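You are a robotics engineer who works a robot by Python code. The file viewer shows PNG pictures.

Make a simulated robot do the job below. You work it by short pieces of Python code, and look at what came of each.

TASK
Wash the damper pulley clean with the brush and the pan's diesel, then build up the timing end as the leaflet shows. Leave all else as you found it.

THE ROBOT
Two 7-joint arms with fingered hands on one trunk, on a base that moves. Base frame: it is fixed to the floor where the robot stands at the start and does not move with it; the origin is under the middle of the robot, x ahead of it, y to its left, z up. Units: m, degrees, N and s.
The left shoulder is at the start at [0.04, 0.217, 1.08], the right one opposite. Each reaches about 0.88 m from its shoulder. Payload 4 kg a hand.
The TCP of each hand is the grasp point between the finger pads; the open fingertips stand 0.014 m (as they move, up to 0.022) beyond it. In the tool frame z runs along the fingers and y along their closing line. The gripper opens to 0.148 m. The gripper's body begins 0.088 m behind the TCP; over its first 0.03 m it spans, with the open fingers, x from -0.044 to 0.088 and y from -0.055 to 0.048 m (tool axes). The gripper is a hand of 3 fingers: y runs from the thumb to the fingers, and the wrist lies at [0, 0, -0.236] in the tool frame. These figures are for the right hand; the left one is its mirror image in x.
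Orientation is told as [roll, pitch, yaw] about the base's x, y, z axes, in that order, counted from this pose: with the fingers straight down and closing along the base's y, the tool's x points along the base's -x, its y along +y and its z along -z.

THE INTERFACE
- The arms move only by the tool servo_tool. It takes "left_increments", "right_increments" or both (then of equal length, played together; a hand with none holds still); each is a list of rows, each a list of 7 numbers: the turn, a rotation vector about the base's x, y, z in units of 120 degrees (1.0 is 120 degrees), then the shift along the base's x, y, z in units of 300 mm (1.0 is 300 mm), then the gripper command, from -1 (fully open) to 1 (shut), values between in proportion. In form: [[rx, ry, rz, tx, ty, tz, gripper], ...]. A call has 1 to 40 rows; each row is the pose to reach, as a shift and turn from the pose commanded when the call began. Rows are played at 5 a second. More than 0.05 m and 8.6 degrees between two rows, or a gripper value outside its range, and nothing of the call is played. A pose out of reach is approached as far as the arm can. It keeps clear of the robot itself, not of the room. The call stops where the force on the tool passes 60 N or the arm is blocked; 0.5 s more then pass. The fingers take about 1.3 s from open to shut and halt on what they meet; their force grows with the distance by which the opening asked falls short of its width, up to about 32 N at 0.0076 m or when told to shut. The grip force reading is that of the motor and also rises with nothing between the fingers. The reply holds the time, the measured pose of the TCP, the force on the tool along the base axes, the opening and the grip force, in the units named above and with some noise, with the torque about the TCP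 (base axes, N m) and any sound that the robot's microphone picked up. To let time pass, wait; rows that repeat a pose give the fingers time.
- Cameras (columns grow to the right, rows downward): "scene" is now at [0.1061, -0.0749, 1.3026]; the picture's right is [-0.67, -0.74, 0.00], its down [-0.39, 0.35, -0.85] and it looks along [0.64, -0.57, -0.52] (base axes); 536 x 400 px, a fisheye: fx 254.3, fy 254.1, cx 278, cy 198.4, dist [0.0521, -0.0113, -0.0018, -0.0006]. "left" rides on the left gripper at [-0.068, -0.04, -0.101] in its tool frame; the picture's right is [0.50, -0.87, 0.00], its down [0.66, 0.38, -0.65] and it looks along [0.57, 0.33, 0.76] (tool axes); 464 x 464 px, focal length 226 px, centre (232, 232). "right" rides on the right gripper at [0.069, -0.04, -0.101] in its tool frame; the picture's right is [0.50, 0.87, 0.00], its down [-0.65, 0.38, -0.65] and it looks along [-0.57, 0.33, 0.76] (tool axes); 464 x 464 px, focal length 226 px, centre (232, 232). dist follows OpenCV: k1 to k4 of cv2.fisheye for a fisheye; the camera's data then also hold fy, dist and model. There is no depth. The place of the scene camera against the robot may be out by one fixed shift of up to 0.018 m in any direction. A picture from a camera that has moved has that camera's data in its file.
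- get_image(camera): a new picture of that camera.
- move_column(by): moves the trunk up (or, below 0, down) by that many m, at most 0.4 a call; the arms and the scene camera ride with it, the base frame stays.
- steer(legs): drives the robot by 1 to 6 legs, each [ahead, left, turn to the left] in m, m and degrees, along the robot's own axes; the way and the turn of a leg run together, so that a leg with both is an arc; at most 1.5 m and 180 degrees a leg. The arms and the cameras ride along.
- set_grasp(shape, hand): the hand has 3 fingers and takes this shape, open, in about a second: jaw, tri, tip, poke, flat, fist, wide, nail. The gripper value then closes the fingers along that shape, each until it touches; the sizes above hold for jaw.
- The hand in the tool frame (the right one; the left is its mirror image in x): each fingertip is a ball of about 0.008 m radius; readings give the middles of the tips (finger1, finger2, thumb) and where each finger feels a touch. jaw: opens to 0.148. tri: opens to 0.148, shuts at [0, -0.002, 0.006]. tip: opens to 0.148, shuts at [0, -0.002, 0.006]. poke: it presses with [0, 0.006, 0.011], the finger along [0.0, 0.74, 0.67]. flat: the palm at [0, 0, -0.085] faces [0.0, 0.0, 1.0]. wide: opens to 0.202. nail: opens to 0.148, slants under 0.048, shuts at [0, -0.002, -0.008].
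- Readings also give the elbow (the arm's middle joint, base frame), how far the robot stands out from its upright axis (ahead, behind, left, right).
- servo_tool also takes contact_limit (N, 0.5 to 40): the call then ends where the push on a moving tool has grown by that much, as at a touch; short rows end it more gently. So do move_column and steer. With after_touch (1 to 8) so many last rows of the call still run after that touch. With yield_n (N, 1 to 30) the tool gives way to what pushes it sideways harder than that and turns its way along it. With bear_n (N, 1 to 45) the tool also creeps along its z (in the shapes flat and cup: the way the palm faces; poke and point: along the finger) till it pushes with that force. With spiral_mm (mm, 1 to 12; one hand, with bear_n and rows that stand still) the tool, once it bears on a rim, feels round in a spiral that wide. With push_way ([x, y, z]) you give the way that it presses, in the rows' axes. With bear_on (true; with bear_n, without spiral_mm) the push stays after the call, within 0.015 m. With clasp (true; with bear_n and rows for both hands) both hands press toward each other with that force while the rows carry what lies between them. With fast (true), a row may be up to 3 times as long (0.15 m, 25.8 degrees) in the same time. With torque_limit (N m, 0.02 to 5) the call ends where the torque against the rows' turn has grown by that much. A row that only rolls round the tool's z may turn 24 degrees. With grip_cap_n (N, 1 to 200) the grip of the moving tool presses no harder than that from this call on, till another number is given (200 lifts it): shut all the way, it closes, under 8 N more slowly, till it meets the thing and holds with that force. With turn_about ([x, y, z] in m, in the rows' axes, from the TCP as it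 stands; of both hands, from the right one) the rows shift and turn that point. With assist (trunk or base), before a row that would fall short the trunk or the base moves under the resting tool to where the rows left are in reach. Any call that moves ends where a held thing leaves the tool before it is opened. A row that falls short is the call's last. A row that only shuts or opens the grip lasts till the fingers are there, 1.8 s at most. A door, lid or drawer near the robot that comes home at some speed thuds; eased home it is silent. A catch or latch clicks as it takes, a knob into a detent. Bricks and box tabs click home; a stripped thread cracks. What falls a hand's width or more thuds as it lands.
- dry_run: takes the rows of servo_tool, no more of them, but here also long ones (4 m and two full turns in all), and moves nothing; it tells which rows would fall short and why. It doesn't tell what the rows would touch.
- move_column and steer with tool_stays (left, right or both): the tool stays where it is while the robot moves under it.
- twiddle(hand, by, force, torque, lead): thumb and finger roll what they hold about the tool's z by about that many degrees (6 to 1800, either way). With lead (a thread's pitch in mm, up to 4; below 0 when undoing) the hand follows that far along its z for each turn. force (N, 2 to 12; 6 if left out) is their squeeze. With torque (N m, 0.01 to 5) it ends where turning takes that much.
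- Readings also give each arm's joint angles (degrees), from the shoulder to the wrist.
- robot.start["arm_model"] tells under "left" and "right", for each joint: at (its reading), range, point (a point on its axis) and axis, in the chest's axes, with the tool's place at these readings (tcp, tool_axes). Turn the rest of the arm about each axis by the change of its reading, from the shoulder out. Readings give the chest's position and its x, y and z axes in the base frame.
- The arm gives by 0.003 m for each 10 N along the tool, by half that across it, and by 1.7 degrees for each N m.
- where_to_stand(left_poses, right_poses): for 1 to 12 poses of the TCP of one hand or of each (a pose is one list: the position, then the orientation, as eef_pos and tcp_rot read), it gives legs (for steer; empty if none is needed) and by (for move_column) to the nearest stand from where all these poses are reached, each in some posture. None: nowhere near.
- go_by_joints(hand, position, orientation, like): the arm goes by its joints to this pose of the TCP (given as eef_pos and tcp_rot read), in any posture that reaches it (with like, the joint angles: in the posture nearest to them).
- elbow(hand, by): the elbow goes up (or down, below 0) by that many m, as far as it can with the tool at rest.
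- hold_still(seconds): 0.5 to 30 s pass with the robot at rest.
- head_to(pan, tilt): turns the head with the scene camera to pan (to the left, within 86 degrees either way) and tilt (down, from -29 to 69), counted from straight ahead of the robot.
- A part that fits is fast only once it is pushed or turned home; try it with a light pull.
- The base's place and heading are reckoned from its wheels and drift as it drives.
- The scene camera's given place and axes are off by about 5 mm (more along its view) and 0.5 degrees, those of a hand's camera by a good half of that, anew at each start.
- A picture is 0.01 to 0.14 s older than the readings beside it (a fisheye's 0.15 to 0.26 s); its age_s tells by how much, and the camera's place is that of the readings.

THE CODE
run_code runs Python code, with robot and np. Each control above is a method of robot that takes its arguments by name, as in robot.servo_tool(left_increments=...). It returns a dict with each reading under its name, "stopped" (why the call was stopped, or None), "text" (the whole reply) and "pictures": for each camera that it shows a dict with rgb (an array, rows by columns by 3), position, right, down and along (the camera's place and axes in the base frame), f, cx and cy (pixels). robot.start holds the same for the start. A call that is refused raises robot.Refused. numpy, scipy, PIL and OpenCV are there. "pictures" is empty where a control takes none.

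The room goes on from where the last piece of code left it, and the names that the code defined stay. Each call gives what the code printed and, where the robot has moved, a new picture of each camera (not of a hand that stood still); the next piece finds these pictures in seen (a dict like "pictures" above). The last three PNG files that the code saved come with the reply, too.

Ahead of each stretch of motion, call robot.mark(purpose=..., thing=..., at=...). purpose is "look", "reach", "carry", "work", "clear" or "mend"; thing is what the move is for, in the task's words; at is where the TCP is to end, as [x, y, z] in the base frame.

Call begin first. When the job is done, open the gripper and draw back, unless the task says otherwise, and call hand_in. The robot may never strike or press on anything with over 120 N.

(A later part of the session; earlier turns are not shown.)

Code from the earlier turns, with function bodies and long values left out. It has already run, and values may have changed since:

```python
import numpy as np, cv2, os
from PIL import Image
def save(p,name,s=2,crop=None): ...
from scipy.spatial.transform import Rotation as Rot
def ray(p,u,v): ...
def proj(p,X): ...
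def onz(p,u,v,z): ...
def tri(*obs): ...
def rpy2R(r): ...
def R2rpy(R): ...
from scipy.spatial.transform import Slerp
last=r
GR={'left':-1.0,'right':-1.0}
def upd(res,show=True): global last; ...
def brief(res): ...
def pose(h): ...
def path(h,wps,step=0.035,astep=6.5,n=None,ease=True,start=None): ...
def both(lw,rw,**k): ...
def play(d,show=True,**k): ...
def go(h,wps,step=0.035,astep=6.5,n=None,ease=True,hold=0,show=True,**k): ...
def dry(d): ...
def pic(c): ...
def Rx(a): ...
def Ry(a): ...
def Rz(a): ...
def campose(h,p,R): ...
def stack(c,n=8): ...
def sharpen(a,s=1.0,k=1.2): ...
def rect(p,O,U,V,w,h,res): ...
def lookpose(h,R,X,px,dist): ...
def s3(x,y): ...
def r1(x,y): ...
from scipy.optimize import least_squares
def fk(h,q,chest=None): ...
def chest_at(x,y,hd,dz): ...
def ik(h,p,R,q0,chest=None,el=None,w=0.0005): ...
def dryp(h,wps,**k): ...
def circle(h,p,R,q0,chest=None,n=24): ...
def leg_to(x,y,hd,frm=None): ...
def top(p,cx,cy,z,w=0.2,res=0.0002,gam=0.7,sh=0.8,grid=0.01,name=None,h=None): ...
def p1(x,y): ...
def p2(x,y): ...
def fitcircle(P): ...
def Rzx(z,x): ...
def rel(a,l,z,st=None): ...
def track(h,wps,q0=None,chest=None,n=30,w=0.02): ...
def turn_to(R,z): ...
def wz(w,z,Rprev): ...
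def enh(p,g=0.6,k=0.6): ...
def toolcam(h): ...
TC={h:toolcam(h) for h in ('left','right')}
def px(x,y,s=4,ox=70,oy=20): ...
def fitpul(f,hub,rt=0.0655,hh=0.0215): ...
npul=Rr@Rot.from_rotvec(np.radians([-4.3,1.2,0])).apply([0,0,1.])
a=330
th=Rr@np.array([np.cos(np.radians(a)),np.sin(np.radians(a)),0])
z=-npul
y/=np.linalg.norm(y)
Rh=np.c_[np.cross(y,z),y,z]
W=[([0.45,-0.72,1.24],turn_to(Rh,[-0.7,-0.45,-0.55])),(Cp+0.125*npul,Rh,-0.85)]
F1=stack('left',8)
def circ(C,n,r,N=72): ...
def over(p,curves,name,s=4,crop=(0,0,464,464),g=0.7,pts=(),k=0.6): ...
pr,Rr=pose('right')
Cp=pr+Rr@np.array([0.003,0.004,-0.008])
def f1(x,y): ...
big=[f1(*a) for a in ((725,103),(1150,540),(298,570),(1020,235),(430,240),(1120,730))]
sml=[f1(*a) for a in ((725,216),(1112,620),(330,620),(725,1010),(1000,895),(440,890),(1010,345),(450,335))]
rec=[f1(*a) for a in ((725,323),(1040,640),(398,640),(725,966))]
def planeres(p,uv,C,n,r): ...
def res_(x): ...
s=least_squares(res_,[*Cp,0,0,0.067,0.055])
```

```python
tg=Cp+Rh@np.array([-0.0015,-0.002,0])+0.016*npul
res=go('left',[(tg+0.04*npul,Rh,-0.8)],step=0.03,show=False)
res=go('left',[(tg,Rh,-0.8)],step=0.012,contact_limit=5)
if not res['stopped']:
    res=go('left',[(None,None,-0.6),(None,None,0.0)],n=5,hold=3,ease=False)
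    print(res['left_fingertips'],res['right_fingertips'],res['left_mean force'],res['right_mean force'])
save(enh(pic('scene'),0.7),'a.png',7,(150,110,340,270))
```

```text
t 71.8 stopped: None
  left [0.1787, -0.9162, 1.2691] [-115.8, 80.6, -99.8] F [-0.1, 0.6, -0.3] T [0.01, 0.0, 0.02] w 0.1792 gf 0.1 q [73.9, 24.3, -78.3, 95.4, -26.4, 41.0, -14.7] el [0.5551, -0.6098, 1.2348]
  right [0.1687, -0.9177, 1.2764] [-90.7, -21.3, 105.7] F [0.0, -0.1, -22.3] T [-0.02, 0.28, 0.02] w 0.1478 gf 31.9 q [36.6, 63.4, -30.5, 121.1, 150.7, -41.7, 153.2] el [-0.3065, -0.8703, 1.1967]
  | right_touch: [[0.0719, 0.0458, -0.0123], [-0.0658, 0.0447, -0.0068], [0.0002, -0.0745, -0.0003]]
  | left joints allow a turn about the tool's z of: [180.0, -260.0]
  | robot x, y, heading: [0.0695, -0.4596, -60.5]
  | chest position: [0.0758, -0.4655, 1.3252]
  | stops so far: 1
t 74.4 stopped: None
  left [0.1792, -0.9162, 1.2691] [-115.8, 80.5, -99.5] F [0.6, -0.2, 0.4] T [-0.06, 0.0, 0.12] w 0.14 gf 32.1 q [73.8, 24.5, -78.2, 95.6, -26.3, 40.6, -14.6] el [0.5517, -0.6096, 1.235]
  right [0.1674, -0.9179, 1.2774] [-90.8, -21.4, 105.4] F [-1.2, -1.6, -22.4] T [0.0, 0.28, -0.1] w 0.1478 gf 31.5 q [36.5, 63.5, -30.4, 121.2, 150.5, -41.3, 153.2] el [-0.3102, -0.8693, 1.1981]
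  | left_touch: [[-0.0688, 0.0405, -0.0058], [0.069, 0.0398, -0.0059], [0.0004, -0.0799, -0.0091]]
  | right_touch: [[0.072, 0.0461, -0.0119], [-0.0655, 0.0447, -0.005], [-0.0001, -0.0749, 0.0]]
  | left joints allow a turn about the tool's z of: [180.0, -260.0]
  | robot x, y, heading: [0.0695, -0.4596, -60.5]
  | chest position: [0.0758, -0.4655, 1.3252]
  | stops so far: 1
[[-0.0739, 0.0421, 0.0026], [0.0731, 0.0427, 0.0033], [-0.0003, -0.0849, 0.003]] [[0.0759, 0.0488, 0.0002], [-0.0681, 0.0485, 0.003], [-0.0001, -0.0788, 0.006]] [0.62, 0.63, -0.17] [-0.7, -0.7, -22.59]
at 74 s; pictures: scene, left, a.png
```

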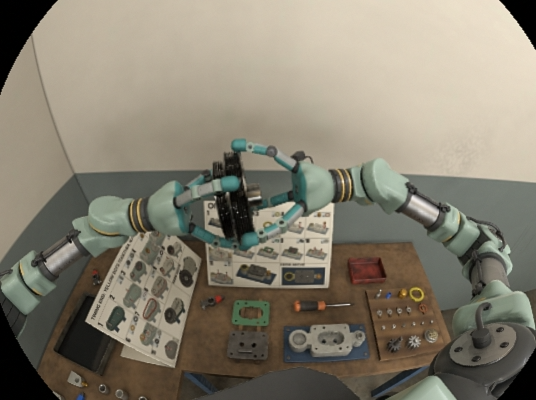

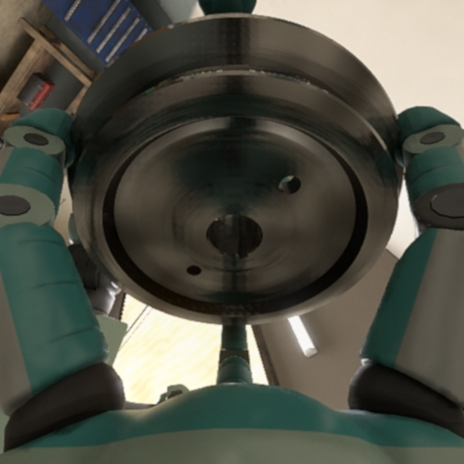

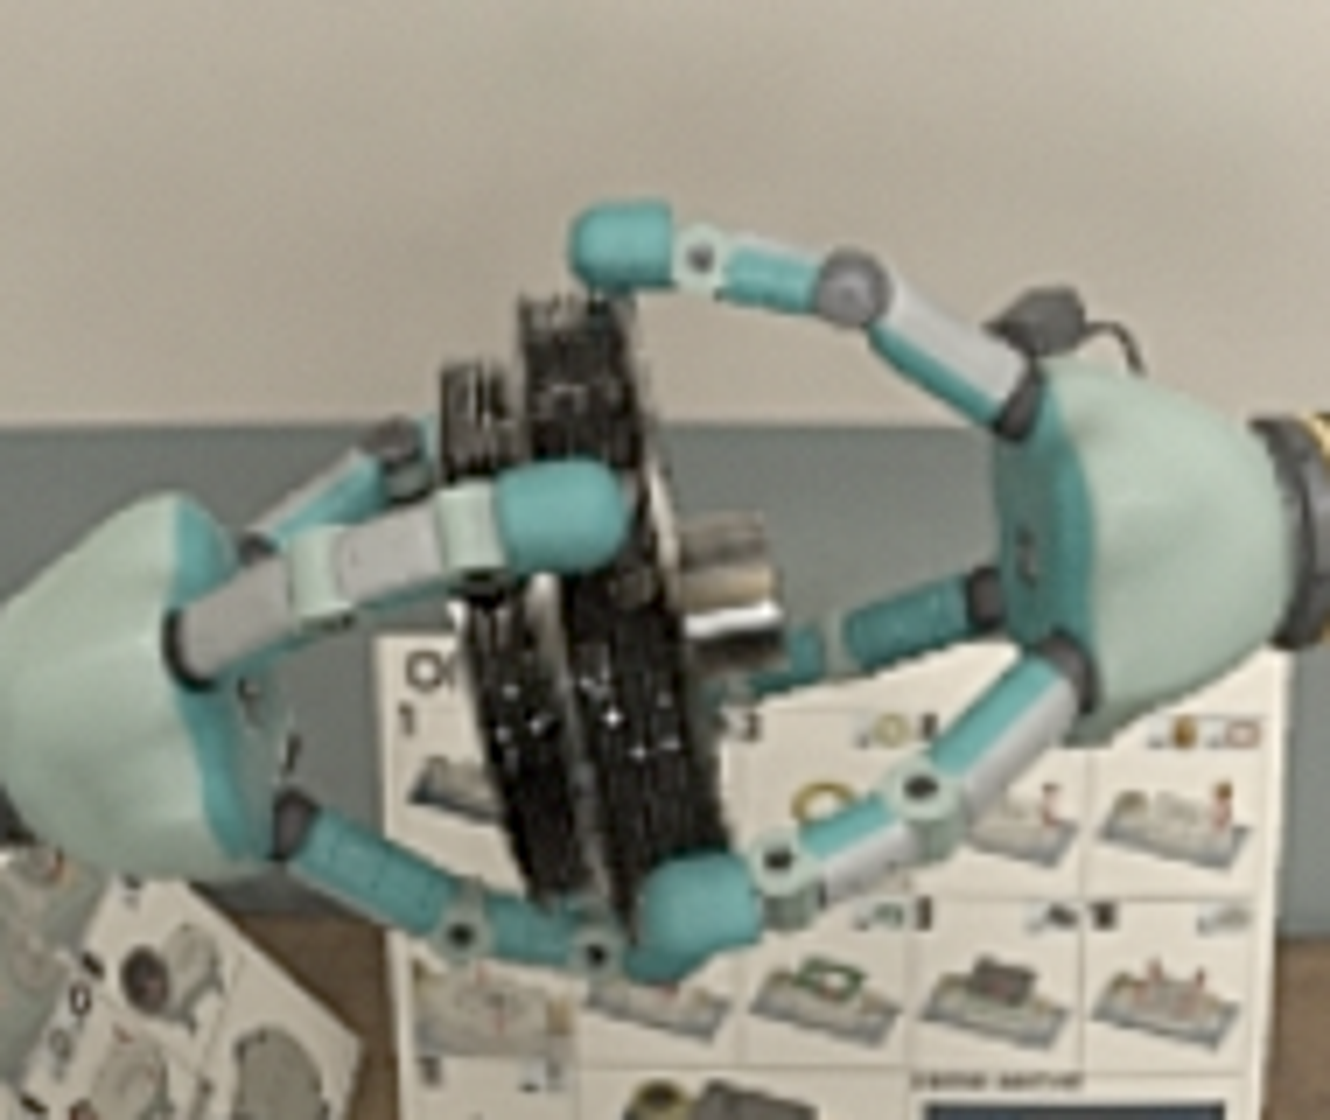

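```python
robot.mark(purpose="clear", thing="damper pulley", at=list(map(float,pose('right')[0]-0.09*npul)))
GR['right']=-0.3
res=go('right',[(None,None,-0.6),(None,None,-0.9)],n=6,ease=False,hold=2)
print(res['left_fingertips'],res['left_mean force'],res['right_mean force'])
```

```text
t 77.6 stopped: None
  left [0.1791, -0.9164, 1.2661] [-114.9, 80.4, -98.6] F [-0.7, -0.5, -17.1] T [-0.02, -0.01, -0.01] w 0.1474 gf 32.0 q [73.4, 24.4, -78.4, 95.5, -26.5, 40.7, -15.1] el [0.5554, -0.613, 1.2323]
  right [0.1668, -0.9138, 1.2774] [-90.8, -21.3, 105.4] F [0.6, 0.1, -0.1] T [0.0, 0.02, 0.0] w 0.1925 gf 0.0 q [36.4, 63.7, -30.4, 121.7, 150.5, -40.9, 153.3] el [-0.3092, -0.8677, 1.1998]
  | left_touch: [[-0.0737, 0.0391, -0.0091], [0.0625, 0.0421, -0.004], [-0.0002, -0.0794, -0.0079]]
  | right joints allow a turn about the tool's z of: [30.0, -360.0]
  | robot x, y, heading: [0.0696, -0.4596, -60.5]
  | chest position: [0.0758, -0.4655, 1.3252]
  | stops so far: 1
[[-0.0792, 0.0416, -0.0003], [0.0666, 0.0448, 0.0036], [-0.0004, -0.0841, 0.0026]] [0.3, 0.21, -12.4] [-0.32, -0.32, -5.14]
at 78 s; pictures: scene, right, left
```

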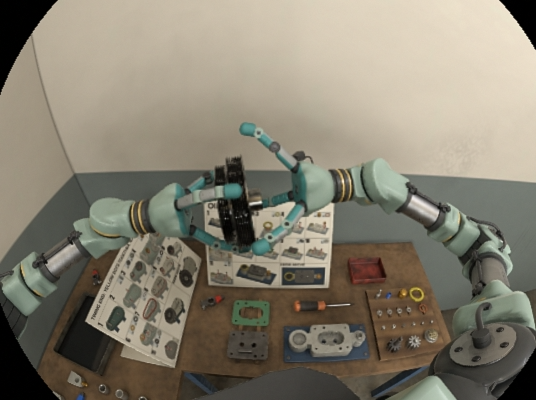

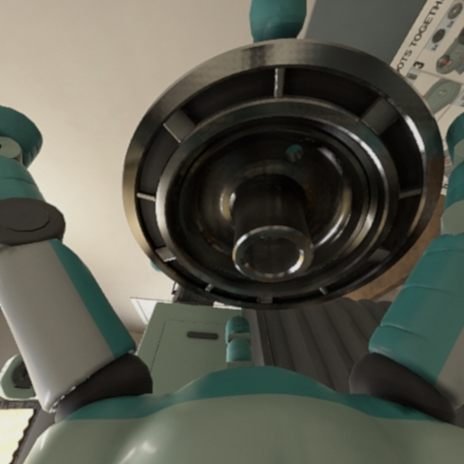

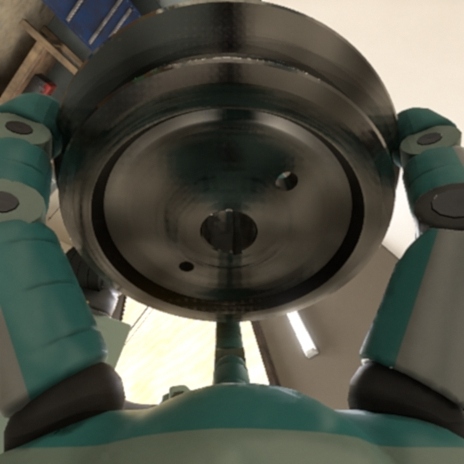

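```python
qr=np.array(last['right_joint angles'])
ch=chest_at(0.085,-0.47,25,0.16)
for nm,p in (('brush',[0.555,-0.452,0.79]),('dip',[0.76,-0.695,0.79]),('scrub',[0.715,-0.80,0.855])):
    for yaw in (-90,0,90,180):
        q,ep,er,pts=ik('right',np.array(p),rpy2R([0,0,yaw]),[80,40,-90,90,90,-100,0],ch)
        print(nm,yaw,q.round(),round(ep,3),round(er,1),pts[3].round(2))
pr,Rr=pose('right'); Rd=turn_to(Rr,[0,0,-1]); print(R2rpy(Rd), 'rel yaw',R2rpy(Rd)[2]+60.5)
q,ep,er,pts=ik('right',rel(0.38,-0.25,1.15),Rd,[80,40,-90,90,90,-100,100]);print(q.round(),pts[3])
```

```text
brush -90 [ 64.  38. -95. 103.  92. -89. 120.] 0.0 0.0 [ 0.55 -0.72  1.11]
brush 0 [ 64.  38. -94. 103.  92. -90.  30.] 0.0 0.0 [ 0.55 -0.72  1.11]
brush 90 [ 63.  39. -93. 103.  92. -91. -60.] 0.0 0.0 [ 0.54 -0.72  1.1 ]
brush 180 [  62.   39.  -92.  103.   92.  -92. -150.] 0.0 0.0 [ 0.54 -0.72  1.1 ]
dip -90 [ 64.  53. -88.  59. 108. -79.  54.] 0.0 0.0 [ 0.53 -0.8   1.14]
dip 0 [ 61.  52. -80.  59. 105. -82. -35.] 0.0 0.0 [ 0.52 -0.8   1.13]
dip 90 [  58.   52.  -74.   59.  103.  -85. -124.] 0.0 0.0 [ 0.52 -0.8   1.12]
dip 180 [  93.   50. -146.   87.   78.  -42. -171.] 0.027 18.9 [ 0.55 -0.79  1.23]
scrub -90 [ 71.  72. -93.  76. 112. -81.  52.] 0.0 0.0 [ 0.48 -0.9   1.19]
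scrub 0 [ 66.  72. -86.  76. 111. -83. -37.] 0.0 0.0 [ 0.47 -0.9   1.19]
scrub 90 [  61.   72.  -79.   76.  110.  -86. -126.] 0.0 0.0 [ 0.47 -0.9   1.18]
scrub 180 [ 105.   68. -146.  101.   79.  -61. -171.] 0.032 21.7 [ 0.49 -0.88  1.26]
[-0.     -0.     83.8075] rel yaw 144.30749229821674
[ 136.   48. -146.  114.  147.  -71.  171.] [-0.2197 -0.9036  1.4929]
at 78 s; pictures: none, as the robot has not moved
```

```python
pl,Rl_=pose('left'); pr,Rr=pose('right')
robot.mark(purpose="carry", thing="damper pulley", at=[0.715,-0.803,0.80])
Rld=rpy2R([0,0,-15])
Wl=[(pl+0.06*npul+[0,0,0.004],None),([0.52,-0.83,1.22],Slerp([0,1],Rot.from_matrix([Rl_,Rld]))(0.6).as_matrix()),([0.70,-0.78,1.15],Rld)]
Rr2=rpy2R([0,0,-175])
Wr=[(pr-0.06*npul+[0,0,-0.005],None),(rel(0.39,-0.30,1.21),Slerp([0,1],Rot.from_matrix([Rr,Rr2]))(0.55).as_matrix(),-0.6),(rel(0.37,-0.24,1.15),Rr2,-0.2)]
d=both(Wl,Wr,step=0.03,astep=5.5); print(len(d['left_increments'])); dry(d)
```

```text
28
right hand would fall short: row 9, 10, 11, 12, 13, 14, 15, 16, 17, 18, 19, 20, 21, 22, 23, 24, 25, 26, 27 (row 9: joint 5, 7 at its end (1 is at the shoulder); short by 0.009 m and 5.0 degrees; another posture of the arm reaches the last pose; with assist the robot looks for a place from which the rows are in reach)
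left fingertips at the last pose, as now bent (base frame): [[0.786, -0.761, 1.155], [0.646, -0.719, 1.151], [0.677, -0.861, 1.152]]
right fingertips at the last pose, as now bent (base frame): [[0.139, -0.946, 1.159], [-0.043, -0.961, 1.159], [0.034, -0.798, 1.16]]
at 78 s; pictures: scene
```

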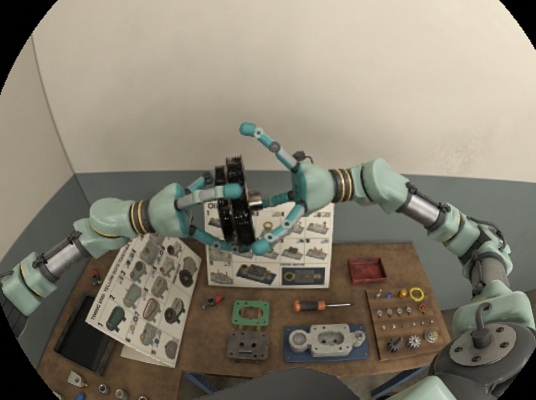

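```python
track('right',Wr,n=14);
```

```text
0 [ 0.12 -0.93  1.28] [0.97 0.26 0.01] [ 24.  68. -19. 118. 163. -50. 146.] 0.0 0.0 el [-0.34 -0.84  1.21] wr [-0.11 -0.99  1.27]
1 [ 0.1  -0.93  1.27] [ 0.94  0.34 -0.07] [ 25.  66. -13. 113. 163. -67. 152.] 0.0 0.0 el [-0.33 -0.85  1.2 ] wr [-0.12 -1.01  1.28]
2 [ 0.08 -0.93  1.26] [ 0.89  0.43 -0.17] [ 29.  61. -10. 108. 163. -84. 158.] 0.0 0.0 el [-0.31 -0.86  1.18] wr [-0.13 -1.03  1.3 ]
3 [ 0.07 -0.94  1.25] [ 0.83  0.49 -0.27] [  32.   52.   -1.  105.  163. -107.  171.] 0.002 0.9 el [-0.27 -0.87  1.15] wr [-0.13 -1.05  1.31]
4 [ 0.05 -0.94  1.24] [ 0.76  0.53 -0.38] [  35.   57.   -6.  105.  163. -109.  165.] 0.008 4.1 el [-0.29 -0.88  1.18] wr [-0.13 -1.05  1.33]
5 [ 0.03 -0.94  1.23] [ 0.68  0.55 -0.49] [  40.   64.  -16.  105.  163. -109.  155.] 0.011 6.0 el [-0.31 -0.88  1.21] wr [-0.13 -1.05  1.35]
6 [ 0.02 -0.94  1.22] [ 0.59  0.55 -0.59] [  51.   69.  -31.  105.  163. -109.  145.] 0.013 6.7 el [-0.32 -0.88  1.25] wr [-0.12 -1.05  1.36]
7 [ 0.   -0.95  1.21] [ 0.5   0.53 -0.69] [  68.   73.  -53.  105.  163. -109.  135.] 0.011 6.0 el [-0.33 -0.88  1.3 ] wr [-0.11 -1.05  1.38]
8 [ 0.01 -0.94  1.2 ] [ 0.4   0.48 -0.78] [  89.   72.  -77.  105.  163. -109.  128.] 0.005 2.7 el [-0.32 -0.89  1.33] wr [-0.09 -1.04  1.39]
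9 [ 0.01 -0.93  1.19] [ 0.31  0.42 -0.86] [  91.   69.  -78.  108.  161. -113.  129.] 0.0 0.0 el [-0.3  -0.9   1.33] wr [-0.06 -1.03  1.39]
10 [ 0.02 -0.92  1.18] [ 0.22  0.33 -0.92] [  92.   67.  -78.  113.  155. -114.  131.] 0.0 0.0 el [-0.29 -0.91  1.34] wr [-0.03 -1.    1.4 ]
11 [ 0.03 -0.92  1.17] [ 0.14  0.23 -0.96] [  93.   64.  -79.  119.  150. -115.  133.] 0.0 0.0 el [-0.27 -0.92  1.34] wr [-0.   -0.97  1.4 ]
12 [ 0.04 -0.91  1.16] [ 0.06  0.12 -0.99] [  93.   61.  -80.  125.  145. -117.  136.] 0.0 0.0 el [-0.25 -0.93  1.34] wr [ 0.02 -0.94  1.39]
13 [ 0.04 -0.9   1.15] [-0. -0. -1.] [  94.   57.  -82.  131.  140. -120.  141.] 0.0 0.0 el [-0.23 -0.94  1.35] wr [ 0.04 -0.9   1.39]
at 78 s; pictures: none, as the robot has not moved
```

```python
hd=last['robot x, y, heading'][2]
for zmid,pm in (([0.6,0.45,-0.65],(0.47,-0.29,1.17)),([0.7,0.4,-0.55],(0.5,-0.29,1.18)),([0.5,0.5,-0.7],(0.46,-0.28,1.15))):
    Rm=turn_to(Rr,Rz(hd)@np.array(zmid)); Rm=Rot.from_rotvec(-Rm[:,2]*np.radians(55)).as_matrix()@Rm
    Wr=[(pr-0.05*npul+[0,0,-0.005],None),(rel(*pm),Rm,-0.6),(rel(0.42,-0.24,1.12),Rr2,-0.2)]
    print(Wr[1][0]); dryp('right',Wr,step=0.03,astep=5.5)
track('right',Wr,n=12);
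```

```text
[ 0.0486 -1.0115  1.17  ]
every row is in reach
[ 0.0634 -1.0376  1.18  ]
every row is in reach
[ 0.0524 -0.9978  1.15  ]
every row is in reach
0 [ 0.12 -0.93  1.27] [ 0.96  0.26 -0.04] [ 27.  70. -21. 117. 162. -51. 145.] 0.0 0.0 el [-0.34 -0.85  1.22] wr [-0.11 -0.99  1.28]
1 [ 0.1  -0.94  1.25] [ 0.95  0.23 -0.21] [ 31.  72. -24. 116. 154. -56. 145.] 0.0 0.0 el [-0.35 -0.85  1.24] wr [-0.12 -1.    1.3 ]
2 [ 0.09 -0.96  1.22] [ 0.91  0.18 -0.37] [ 34.  74. -26. 117. 145. -60. 145.] 0.0 0.0 el [-0.35 -0.85  1.25] wr [-0.12 -1.    1.31]
3 [ 0.08 -0.97  1.2 ] [ 0.86  0.09 -0.5 ] [ 36.  76. -27. 118. 135. -62. 146.] 0.0 0.0 el [-0.36 -0.85  1.26] wr [-0.12 -0.99  1.32]
4 [ 0.07 -0.98  1.18] [ 0.79 -0.02 -0.61] [ 36.  77. -28. 122. 122. -63. 147.] 0.0 0.0 el [-0.36 -0.85  1.26] wr [-0.12 -0.98  1.32]
5 [ 0.06 -0.99  1.16] [ 0.71 -0.15 -0.69] [ 36.  77. -29. 126. 109. -65. 149.] 0.0 0.0 el [-0.36 -0.85  1.26] wr [-0.11 -0.96  1.32]
6 [ 0.05 -0.99  1.15] [ 0.63 -0.12 -0.77] [ 42.  74. -32. 125. 111. -77. 146.] 0.0 0.0 el [-0.34 -0.86  1.26] wr [-0.09 -0.96  1.33]
7 [ 0.06 -0.98  1.14] [ 0.53 -0.05 -0.84] [ 50.  69. -38. 123. 118. -92. 143.] 0.0 0.0 el [-0.32 -0.88  1.25] wr [-0.07 -0.97  1.34]
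8 [ 0.06 -0.97  1.14] [ 0.42  0.   -0.91] [  58.   65.  -44.  122.  124. -105.  142.] 0.0 0.0 el [-0.29 -0.9   1.25] wr [-0.04 -0.97  1.35]
9 [ 0.06 -0.96  1.13] [ 0.28  0.03 -0.96] [  65.   60.  -51.  121.  130. -116.  142.] 0.0 0.0 el [-0.26 -0.92  1.26] wr [-0.   -0.97  1.36]
10 [ 0.06 -0.95  1.13] [ 0.14  0.03 -0.99] [  72.   56.  -59.  121.  135. -125.  142.] 0.0 0.0 el [-0.23 -0.94  1.27] wr [ 0.03 -0.96  1.36]
11 [ 0.07 -0.94  1.12] [-0.  0. -1.] [  77.   51.  -67.  121.  139. -133.  142.] 0.0 0.0 el [-0.2  -0.95  1.28] wr [ 0.07 -0.94  1.36]
at 78 s; pictures: scene
```

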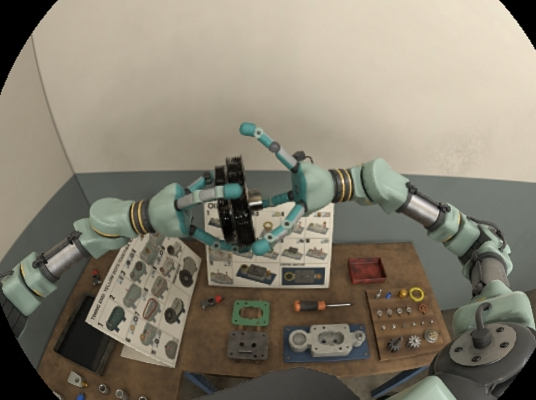

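```python
d=both(Wl,Wr,step=0.03,astep=5.5); print(len(d['left_increments']))
t=robot.dry_run(**d)['text']; print(t.split('\n')[0])
if t.startswith('every'):
    res=play(d); print(res['left_fingertips'])
```

```text
32
every row is in reach
t 85.3 stopped: None
  left [0.7009, -0.7778, 1.1462] [0.3, 0.4, -15.2] F [0.0, 0.0, -16.8] T [0.04, 0.07, 0.0] w 0.1468 gf 32.2 q [111.2, 42.8, -120.2, 67.2, -100.0, 99.0, -56.6] el [0.6158, -0.5045, 1.4161]
  right [0.0684, -0.9454, 1.1204] [0.0, -0.2, -174.9] F [-0.3, 0.0, 0.1] T [-0.01, -0.01, -0.01] w 0.1198 gf 0.1 q [78.2, 51.9, -67.3, 121.4, 139.3, -133.0, 141.9] el [-0.2094, -0.9472, 1.2866]
  | left_touch: [[-0.0704, 0.0401, -0.0053], [0.0664, 0.0386, -0.0029], [0.0, -0.0799, -0.0052]]
  | left joints allow a turn about the tool's z of: [110.0, -230.0]
  | right joints allow a turn about the tool's z of: [70.0, -330.0]
  | robot x, y, heading: [0.0695, -0.4596, -60.5]
  | chest position: [0.0799, -0.4633, 1.3249]
  | stops so far: 1
[[-0.0755, 0.0416, 0.0018], [0.0703, 0.0422, 0.0039], [-0.0002, -0.0858, 0.0023]]
at 85 s; pictures: scene, right, left
```

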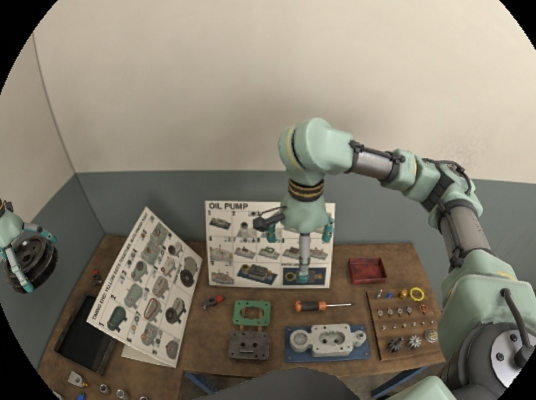

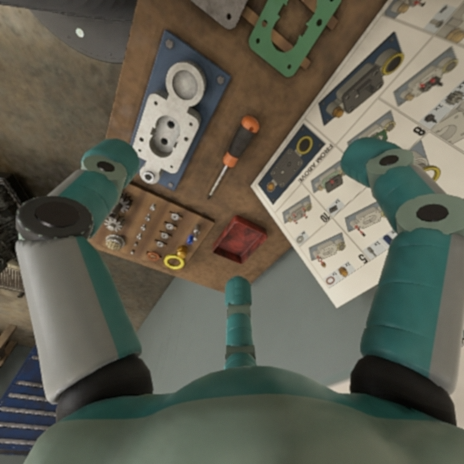

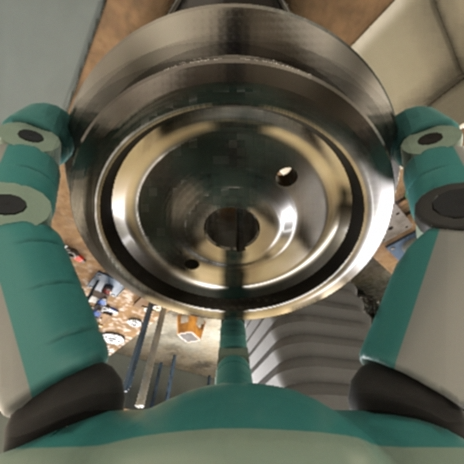

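```python
F2=stack('left',8); S8=stack('scene',6)
save(enh(F2,0.75),'a.png',4.2,(55,0,410,330))
pan=np.array([[0.615,-0.645,0.798],[0.833,-0.648,0.798],[0.830,-0.899,0.798],[0.612,-0.896,0.798],[0.615,-0.645,0.798]])
panl=np.vstack([np.linspace(pan[i],pan[i+1],12) for i in range(4)])
over(S8,[panl],'b.png',s=7,crop=(0,210,200,400));
```

```text
at 85 s; pictures: a.png, b.png
```

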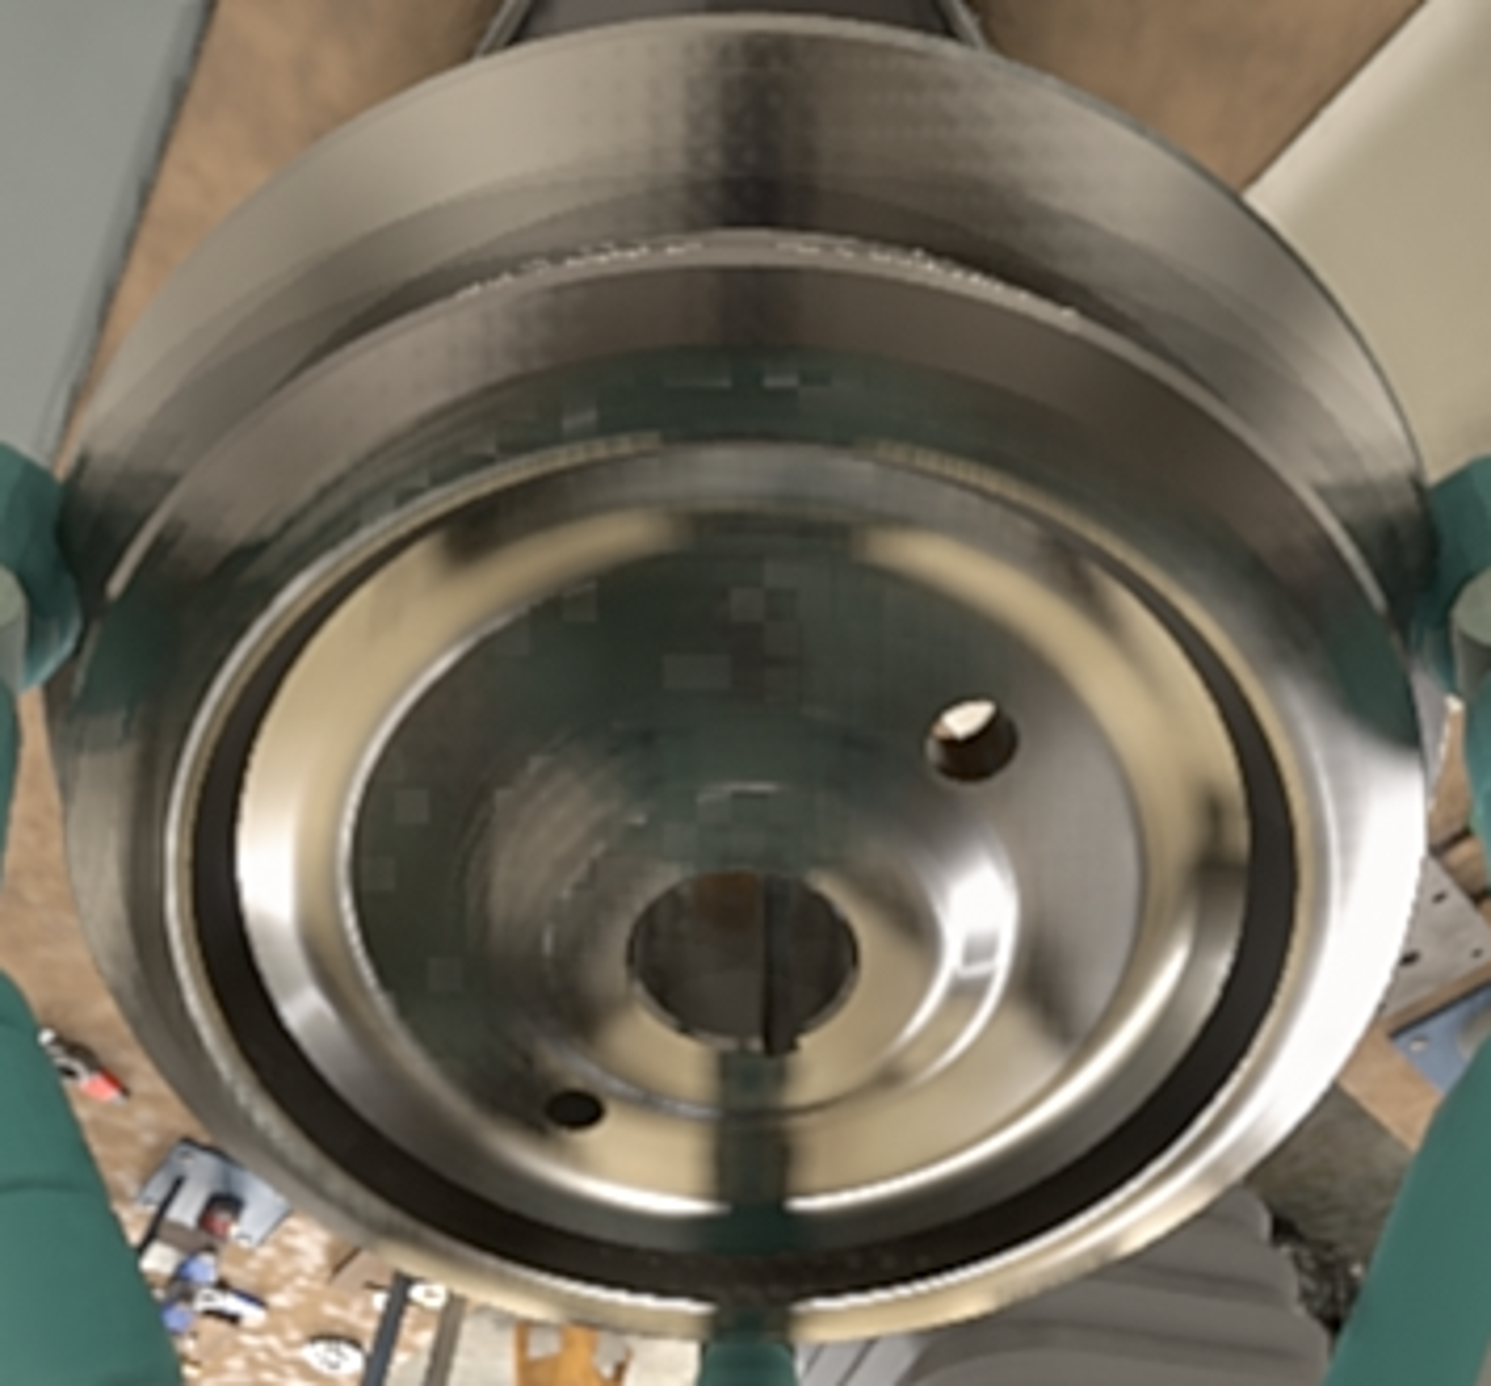

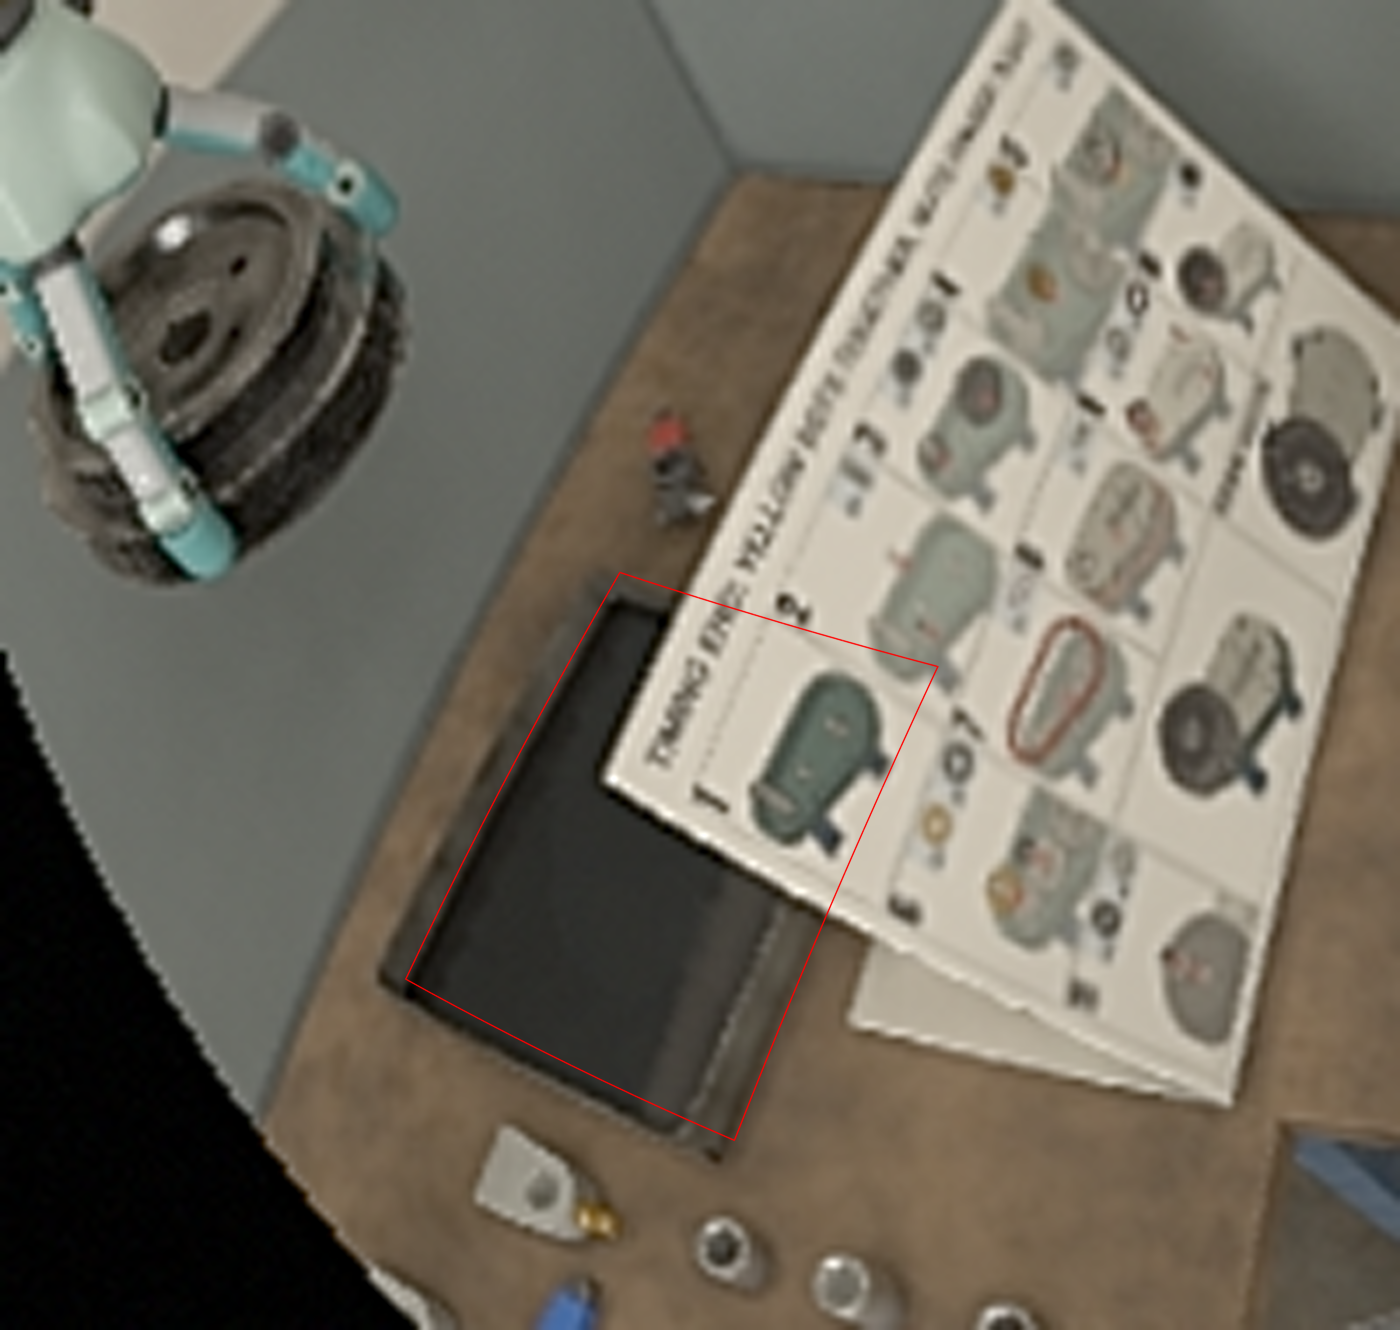

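```python
def f2(x,y): return px(x,y,4.2,55,0)
for a in ((478,48),(515,0),(985,45),(957,0)): print(onz(F2,*f2(*a),0.798))
print('back edge',[onz(F2,*f2(*a),0.76) for a in ((203,0),(62,450))], 'leaflet top',[onz(F2,*f2(*a),1.025) for a in ((1425,0),(1245,190))])
def s8(x,y): return px(x,y,7,0,210)
print('head',[onz(S8,*s8(*a),0.798) for a in ((380,978),(672,1138),(600,575))], onz(S8,*s8(603,778),1.025))
# pulley pose in left hand
def fitface(p,big,sml,bore=None,x0=(0,0,0.0,0,0),rs=0.0665,hs=0.018):
    def f(x):
        n=np.array([x[3],x[4],-1.]); n/=np.linalg.norm(n); C=x[:3]
        return np.array([planeres(p,u,C,n,0.078) for u in big]+[planeres(p,u,C+hs*n,n,rs) for u in sml])*1000
    s=least_squares(f,x0); print(s.x,np.abs(s.fun).max()); return s.x
big=[f2(*a) for a in ((760,15),(1100,98),(420,95),(1330,290),(170,300),(1425,500),(60,500))]
sml=[f2(*a) for a in ((760,232),(1100,322),(420,305),(1330,530),(170,510),(1425,830),(62,830),(750,1342),(1230,1200),(270,1185))]
xl=fitface(TC['left'],big,sml)
```

```text
[ 0.8365 -0.787   0.798 ]
[ 0.8343 -0.8052  0.798 ]
[ 0.7148 -0.9089  0.798 ]
[ 0.7302 -0.9086  0.798 ]
back edge [array([ 0.9206, -0.7237,  0.76  ]), array([ 0.9033, -0.5366,  0.76  ])] leaflet top [array([ 0.6884, -0.9254,  1.025 ]), array([ 0.6865, -0.8932,  1.025 ])]
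head [array([ 0.8497, -0.642 ,  0.798 ]), array([ 0.6465, -0.6346,  0.798 ]), array([ 0.8424, -0.894 ,  0.798 ])] [ 0.5649 -0.7248  1.025 ]
[-0.0067 -0.0043 -0.0094 -0.0216  0.0172] 1.1300530619963585
at 85 s; pictures: none, as the robot has not moved
```

```python
robot.mark(purpose="carry", thing="damper pulley", at=[0.72,-0.797,0.804])
upd(robot.move_column(by=-0.11),False)
Rp=rpy2R([0,0,-30])
W=[([0.72,-0.797,0.93],Rp),([0.72,-0.797,0.86],Rp)]
t=dryp('left',W+[([0.72,-0.797,0.80],Rp)])
if t.startswith('every'):
    res=go('left',W,step=0.03)
```

```text
every row is in reach
t 89.7 stopped: None
  left [0.719, -0.7971, 0.859] [-0.2, -0.3, -29.7] F [-0.2, -0.1, -17.0] T [0.03, 0.03, 0.02] w 0.1467 gf 32.5 q [88.8, 37.3, -116.0, 52.7, -96.9, 80.1, -69.8] el [0.6077, -0.5529, 1.1949]
  right [0.0678, -0.9463, 1.0096] [0.0, -0.2, -174.9] F [-0.7, 0.0, -0.3] T [-0.01, 0.01, 0.03] w 0.1198 gf 0.0 q [77.6, 51.8, -66.4, 121.3, 139.8, -134.0, 142.5] el [-0.2085, -0.9439, 1.1725]
  | left_touch: [[-0.0708, 0.0405, -0.0046], [0.0653, 0.0391, -0.0023], [0.0006, -0.0797, -0.004]]
  | left joints allow a turn about the tool's z of: [100.0, -240.0]
  | robot x, y, heading: [0.0696, -0.4596, -60.5]
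  | chest position: [0.0803, -0.4627, 1.2156]
  | stops so far: 1
at 90 s; pictures: scene, right, left
```

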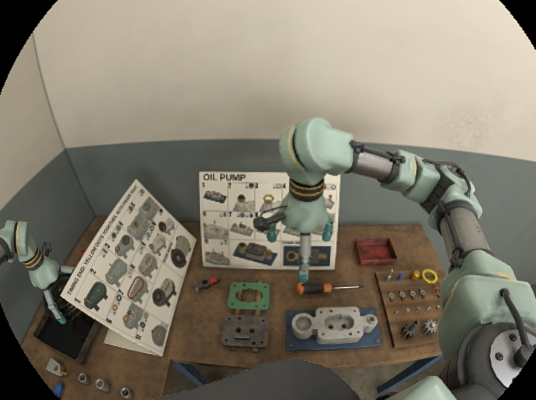

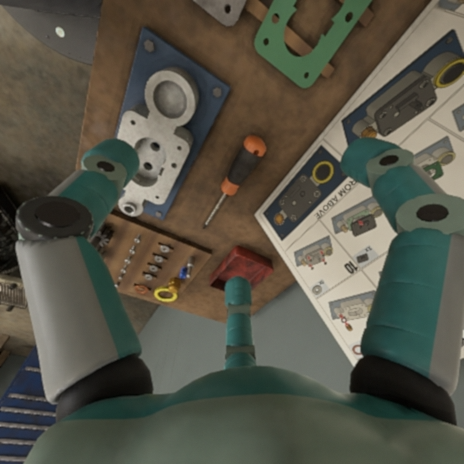

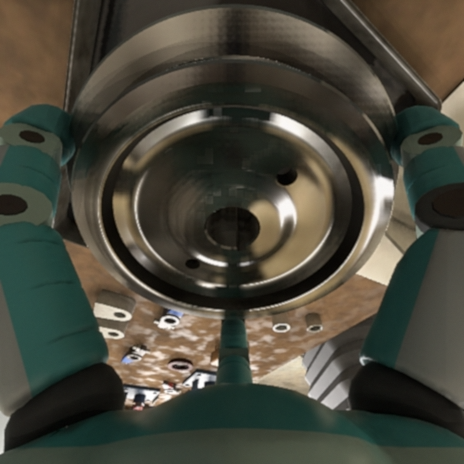

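```python
F3=stack('left',4)
for a in ((76,0),(66,100),(352,0),(438,103)): print(onz(F3,*a,0.798))
res=go('left',[([0.72,-0.797,0.79],Rp)],step=0.012,ease=False,contact_limit=12)
print(res['text'].split('\n')[-1])
```

```text
[ 0.8343 -0.8384  0.798 ]
[ 0.8346 -0.7865  0.798 ]
[ 0.7131 -0.9092  0.798 ]
[ 0.6282 -0.9052  0.798 ]
t 93.5 stopped: stopped in row 6 (left hand): the force on the tool changed by as much as was asked; the commanded pose now lies on the row's line, as far along as the tool got
  left [0.7202, -0.7993, 0.8061] [-0.4, -0.8, -29.8] F [-0.8, 3.8, -0.2] T [-0.17, -0.09, 0.05] w 0.1392 gf 31.8 q [81.1, 33.3, -113.7, 42.7, -94.8, 75.7, -73.7] el [0.593, -0.5704, 1.1539]
  right [0.0657, -0.9459, 1.0102] [0.0, -0.2, -174.9] F [-0.5, 0.5, -0.4] T [-0.04, 0.02, 0.0] w 0.1198 gf 0.1 q [77.4, 51.5, -66.4, 120.7, 139.7, -134.1, 142.2] el [-0.2048, -0.9437, 1.174]
  | left_touch: [[-0.0706, 0.041, -0.0049], [0.0685, 0.0384, -0.004], [-0.0001, -0.0798, -0.0048]]
  | left joints allow a turn about the tool's z of: [90.0, -250.0]
  | robot x, y, heading: [0.0696, -0.4596, -60.5]
  | chest position: [0.0763, -0.4608, 1.2144]
  | stops so far: 1
  | stopped in row 6 (left hand): the force on the tool changed by as much as was asked; the commanded pose now lies on the row's line, as far along as the tool got
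stopped in row 6 (left hand): the force on the tool changed by as much as was asked; the commanded pose now lies on the row's line, as far along as the tool got
at 93 s; pictures: scene, left
```

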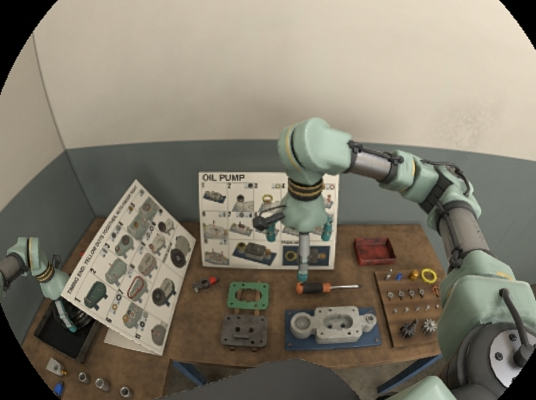

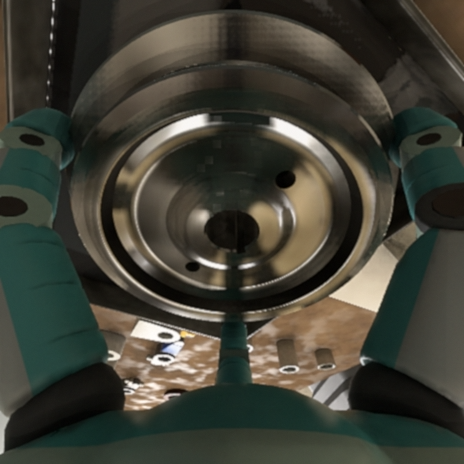

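```python
robot.mark(purpose="clear", thing="damper pulley", at=[0.72,-0.799,0.93])
GR['left']=-0.3
p,R=pose('left')
res=go('left',[(None,None,-0.55),(None,None,-0.72)],n=4,ease=False,hold=1)
res=go('left',[(p+[0,0.001,0.05],Rp),(p+[0,0.001,0.12],Rp)],step=0.02)
F4=stack('left',8)
save(enh(F4,0.75),'a.png',4.2,(55,0,410,300))
```

```text
t 97.0 stopped: None
  left [0.7207, -0.8007, 0.8073] [-0.3, 0.1, -30.4] F [-0.1, 0.0, 0.1] T [0.0, 0.0, 0.01] w 0.1767 gf 0.0 q [80.8, 32.3, -113.6, 40.3, -94.1, 77.2, -76.3] el [0.5891, -0.575, 1.1505]
  right [0.0665, -0.9455, 1.009] [0.0, -0.1, -174.9] F [-0.2, 0.5, 0.0] T [0.01, 0.02, -0.01] w 0.1198 gf 0.1 q [77.4, 51.6, -66.4, 120.9, 139.7, -134.0, 142.3] el [-0.2048, -0.9437, 1.174]
  | left joints allow a turn about the tool's z of: [90.0, -250.0]
  | robot x, y, heading: [0.0695, -0.4595, -60.5]
  | chest position: [0.0759, -0.4611, 1.2145]
  | stops so far: 1
t 99.1 stopped: None
  left [0.718, -0.7958, 0.9237] [0.4, -0.1, -30.0] F [-0.3, 0.9, 0.1] T [0.02, 0.0, 0.01] w 0.1767 gf 0.0 q [96.0, 38.5, -117.4, 55.9, -98.2, 87.4, -71.7] el [0.6119, -0.5359, 1.2333]
  right [0.0667, -0.9452, 1.0091] [0.0, -0.1, -174.9] F [0.0, 0.7, -0.2] T [-0.03, -0.02, 0.03] w 0.1198 gf 0.0 q [77.4, 51.5, -66.4, 120.9, 139.7, -134.0, 142.3] el [-0.2048, -0.9437, 1.174]
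  | left joints allow a turn about the tool's z of: [100.0, -250.0]
  | robot x, y, heading: [0.0695, -0.4596, -60.5]
  | chest position: [0.076, -0.4608, 1.2145]
  | stops so far: 1
at 99 s; pictures: scene, left, a.png
```

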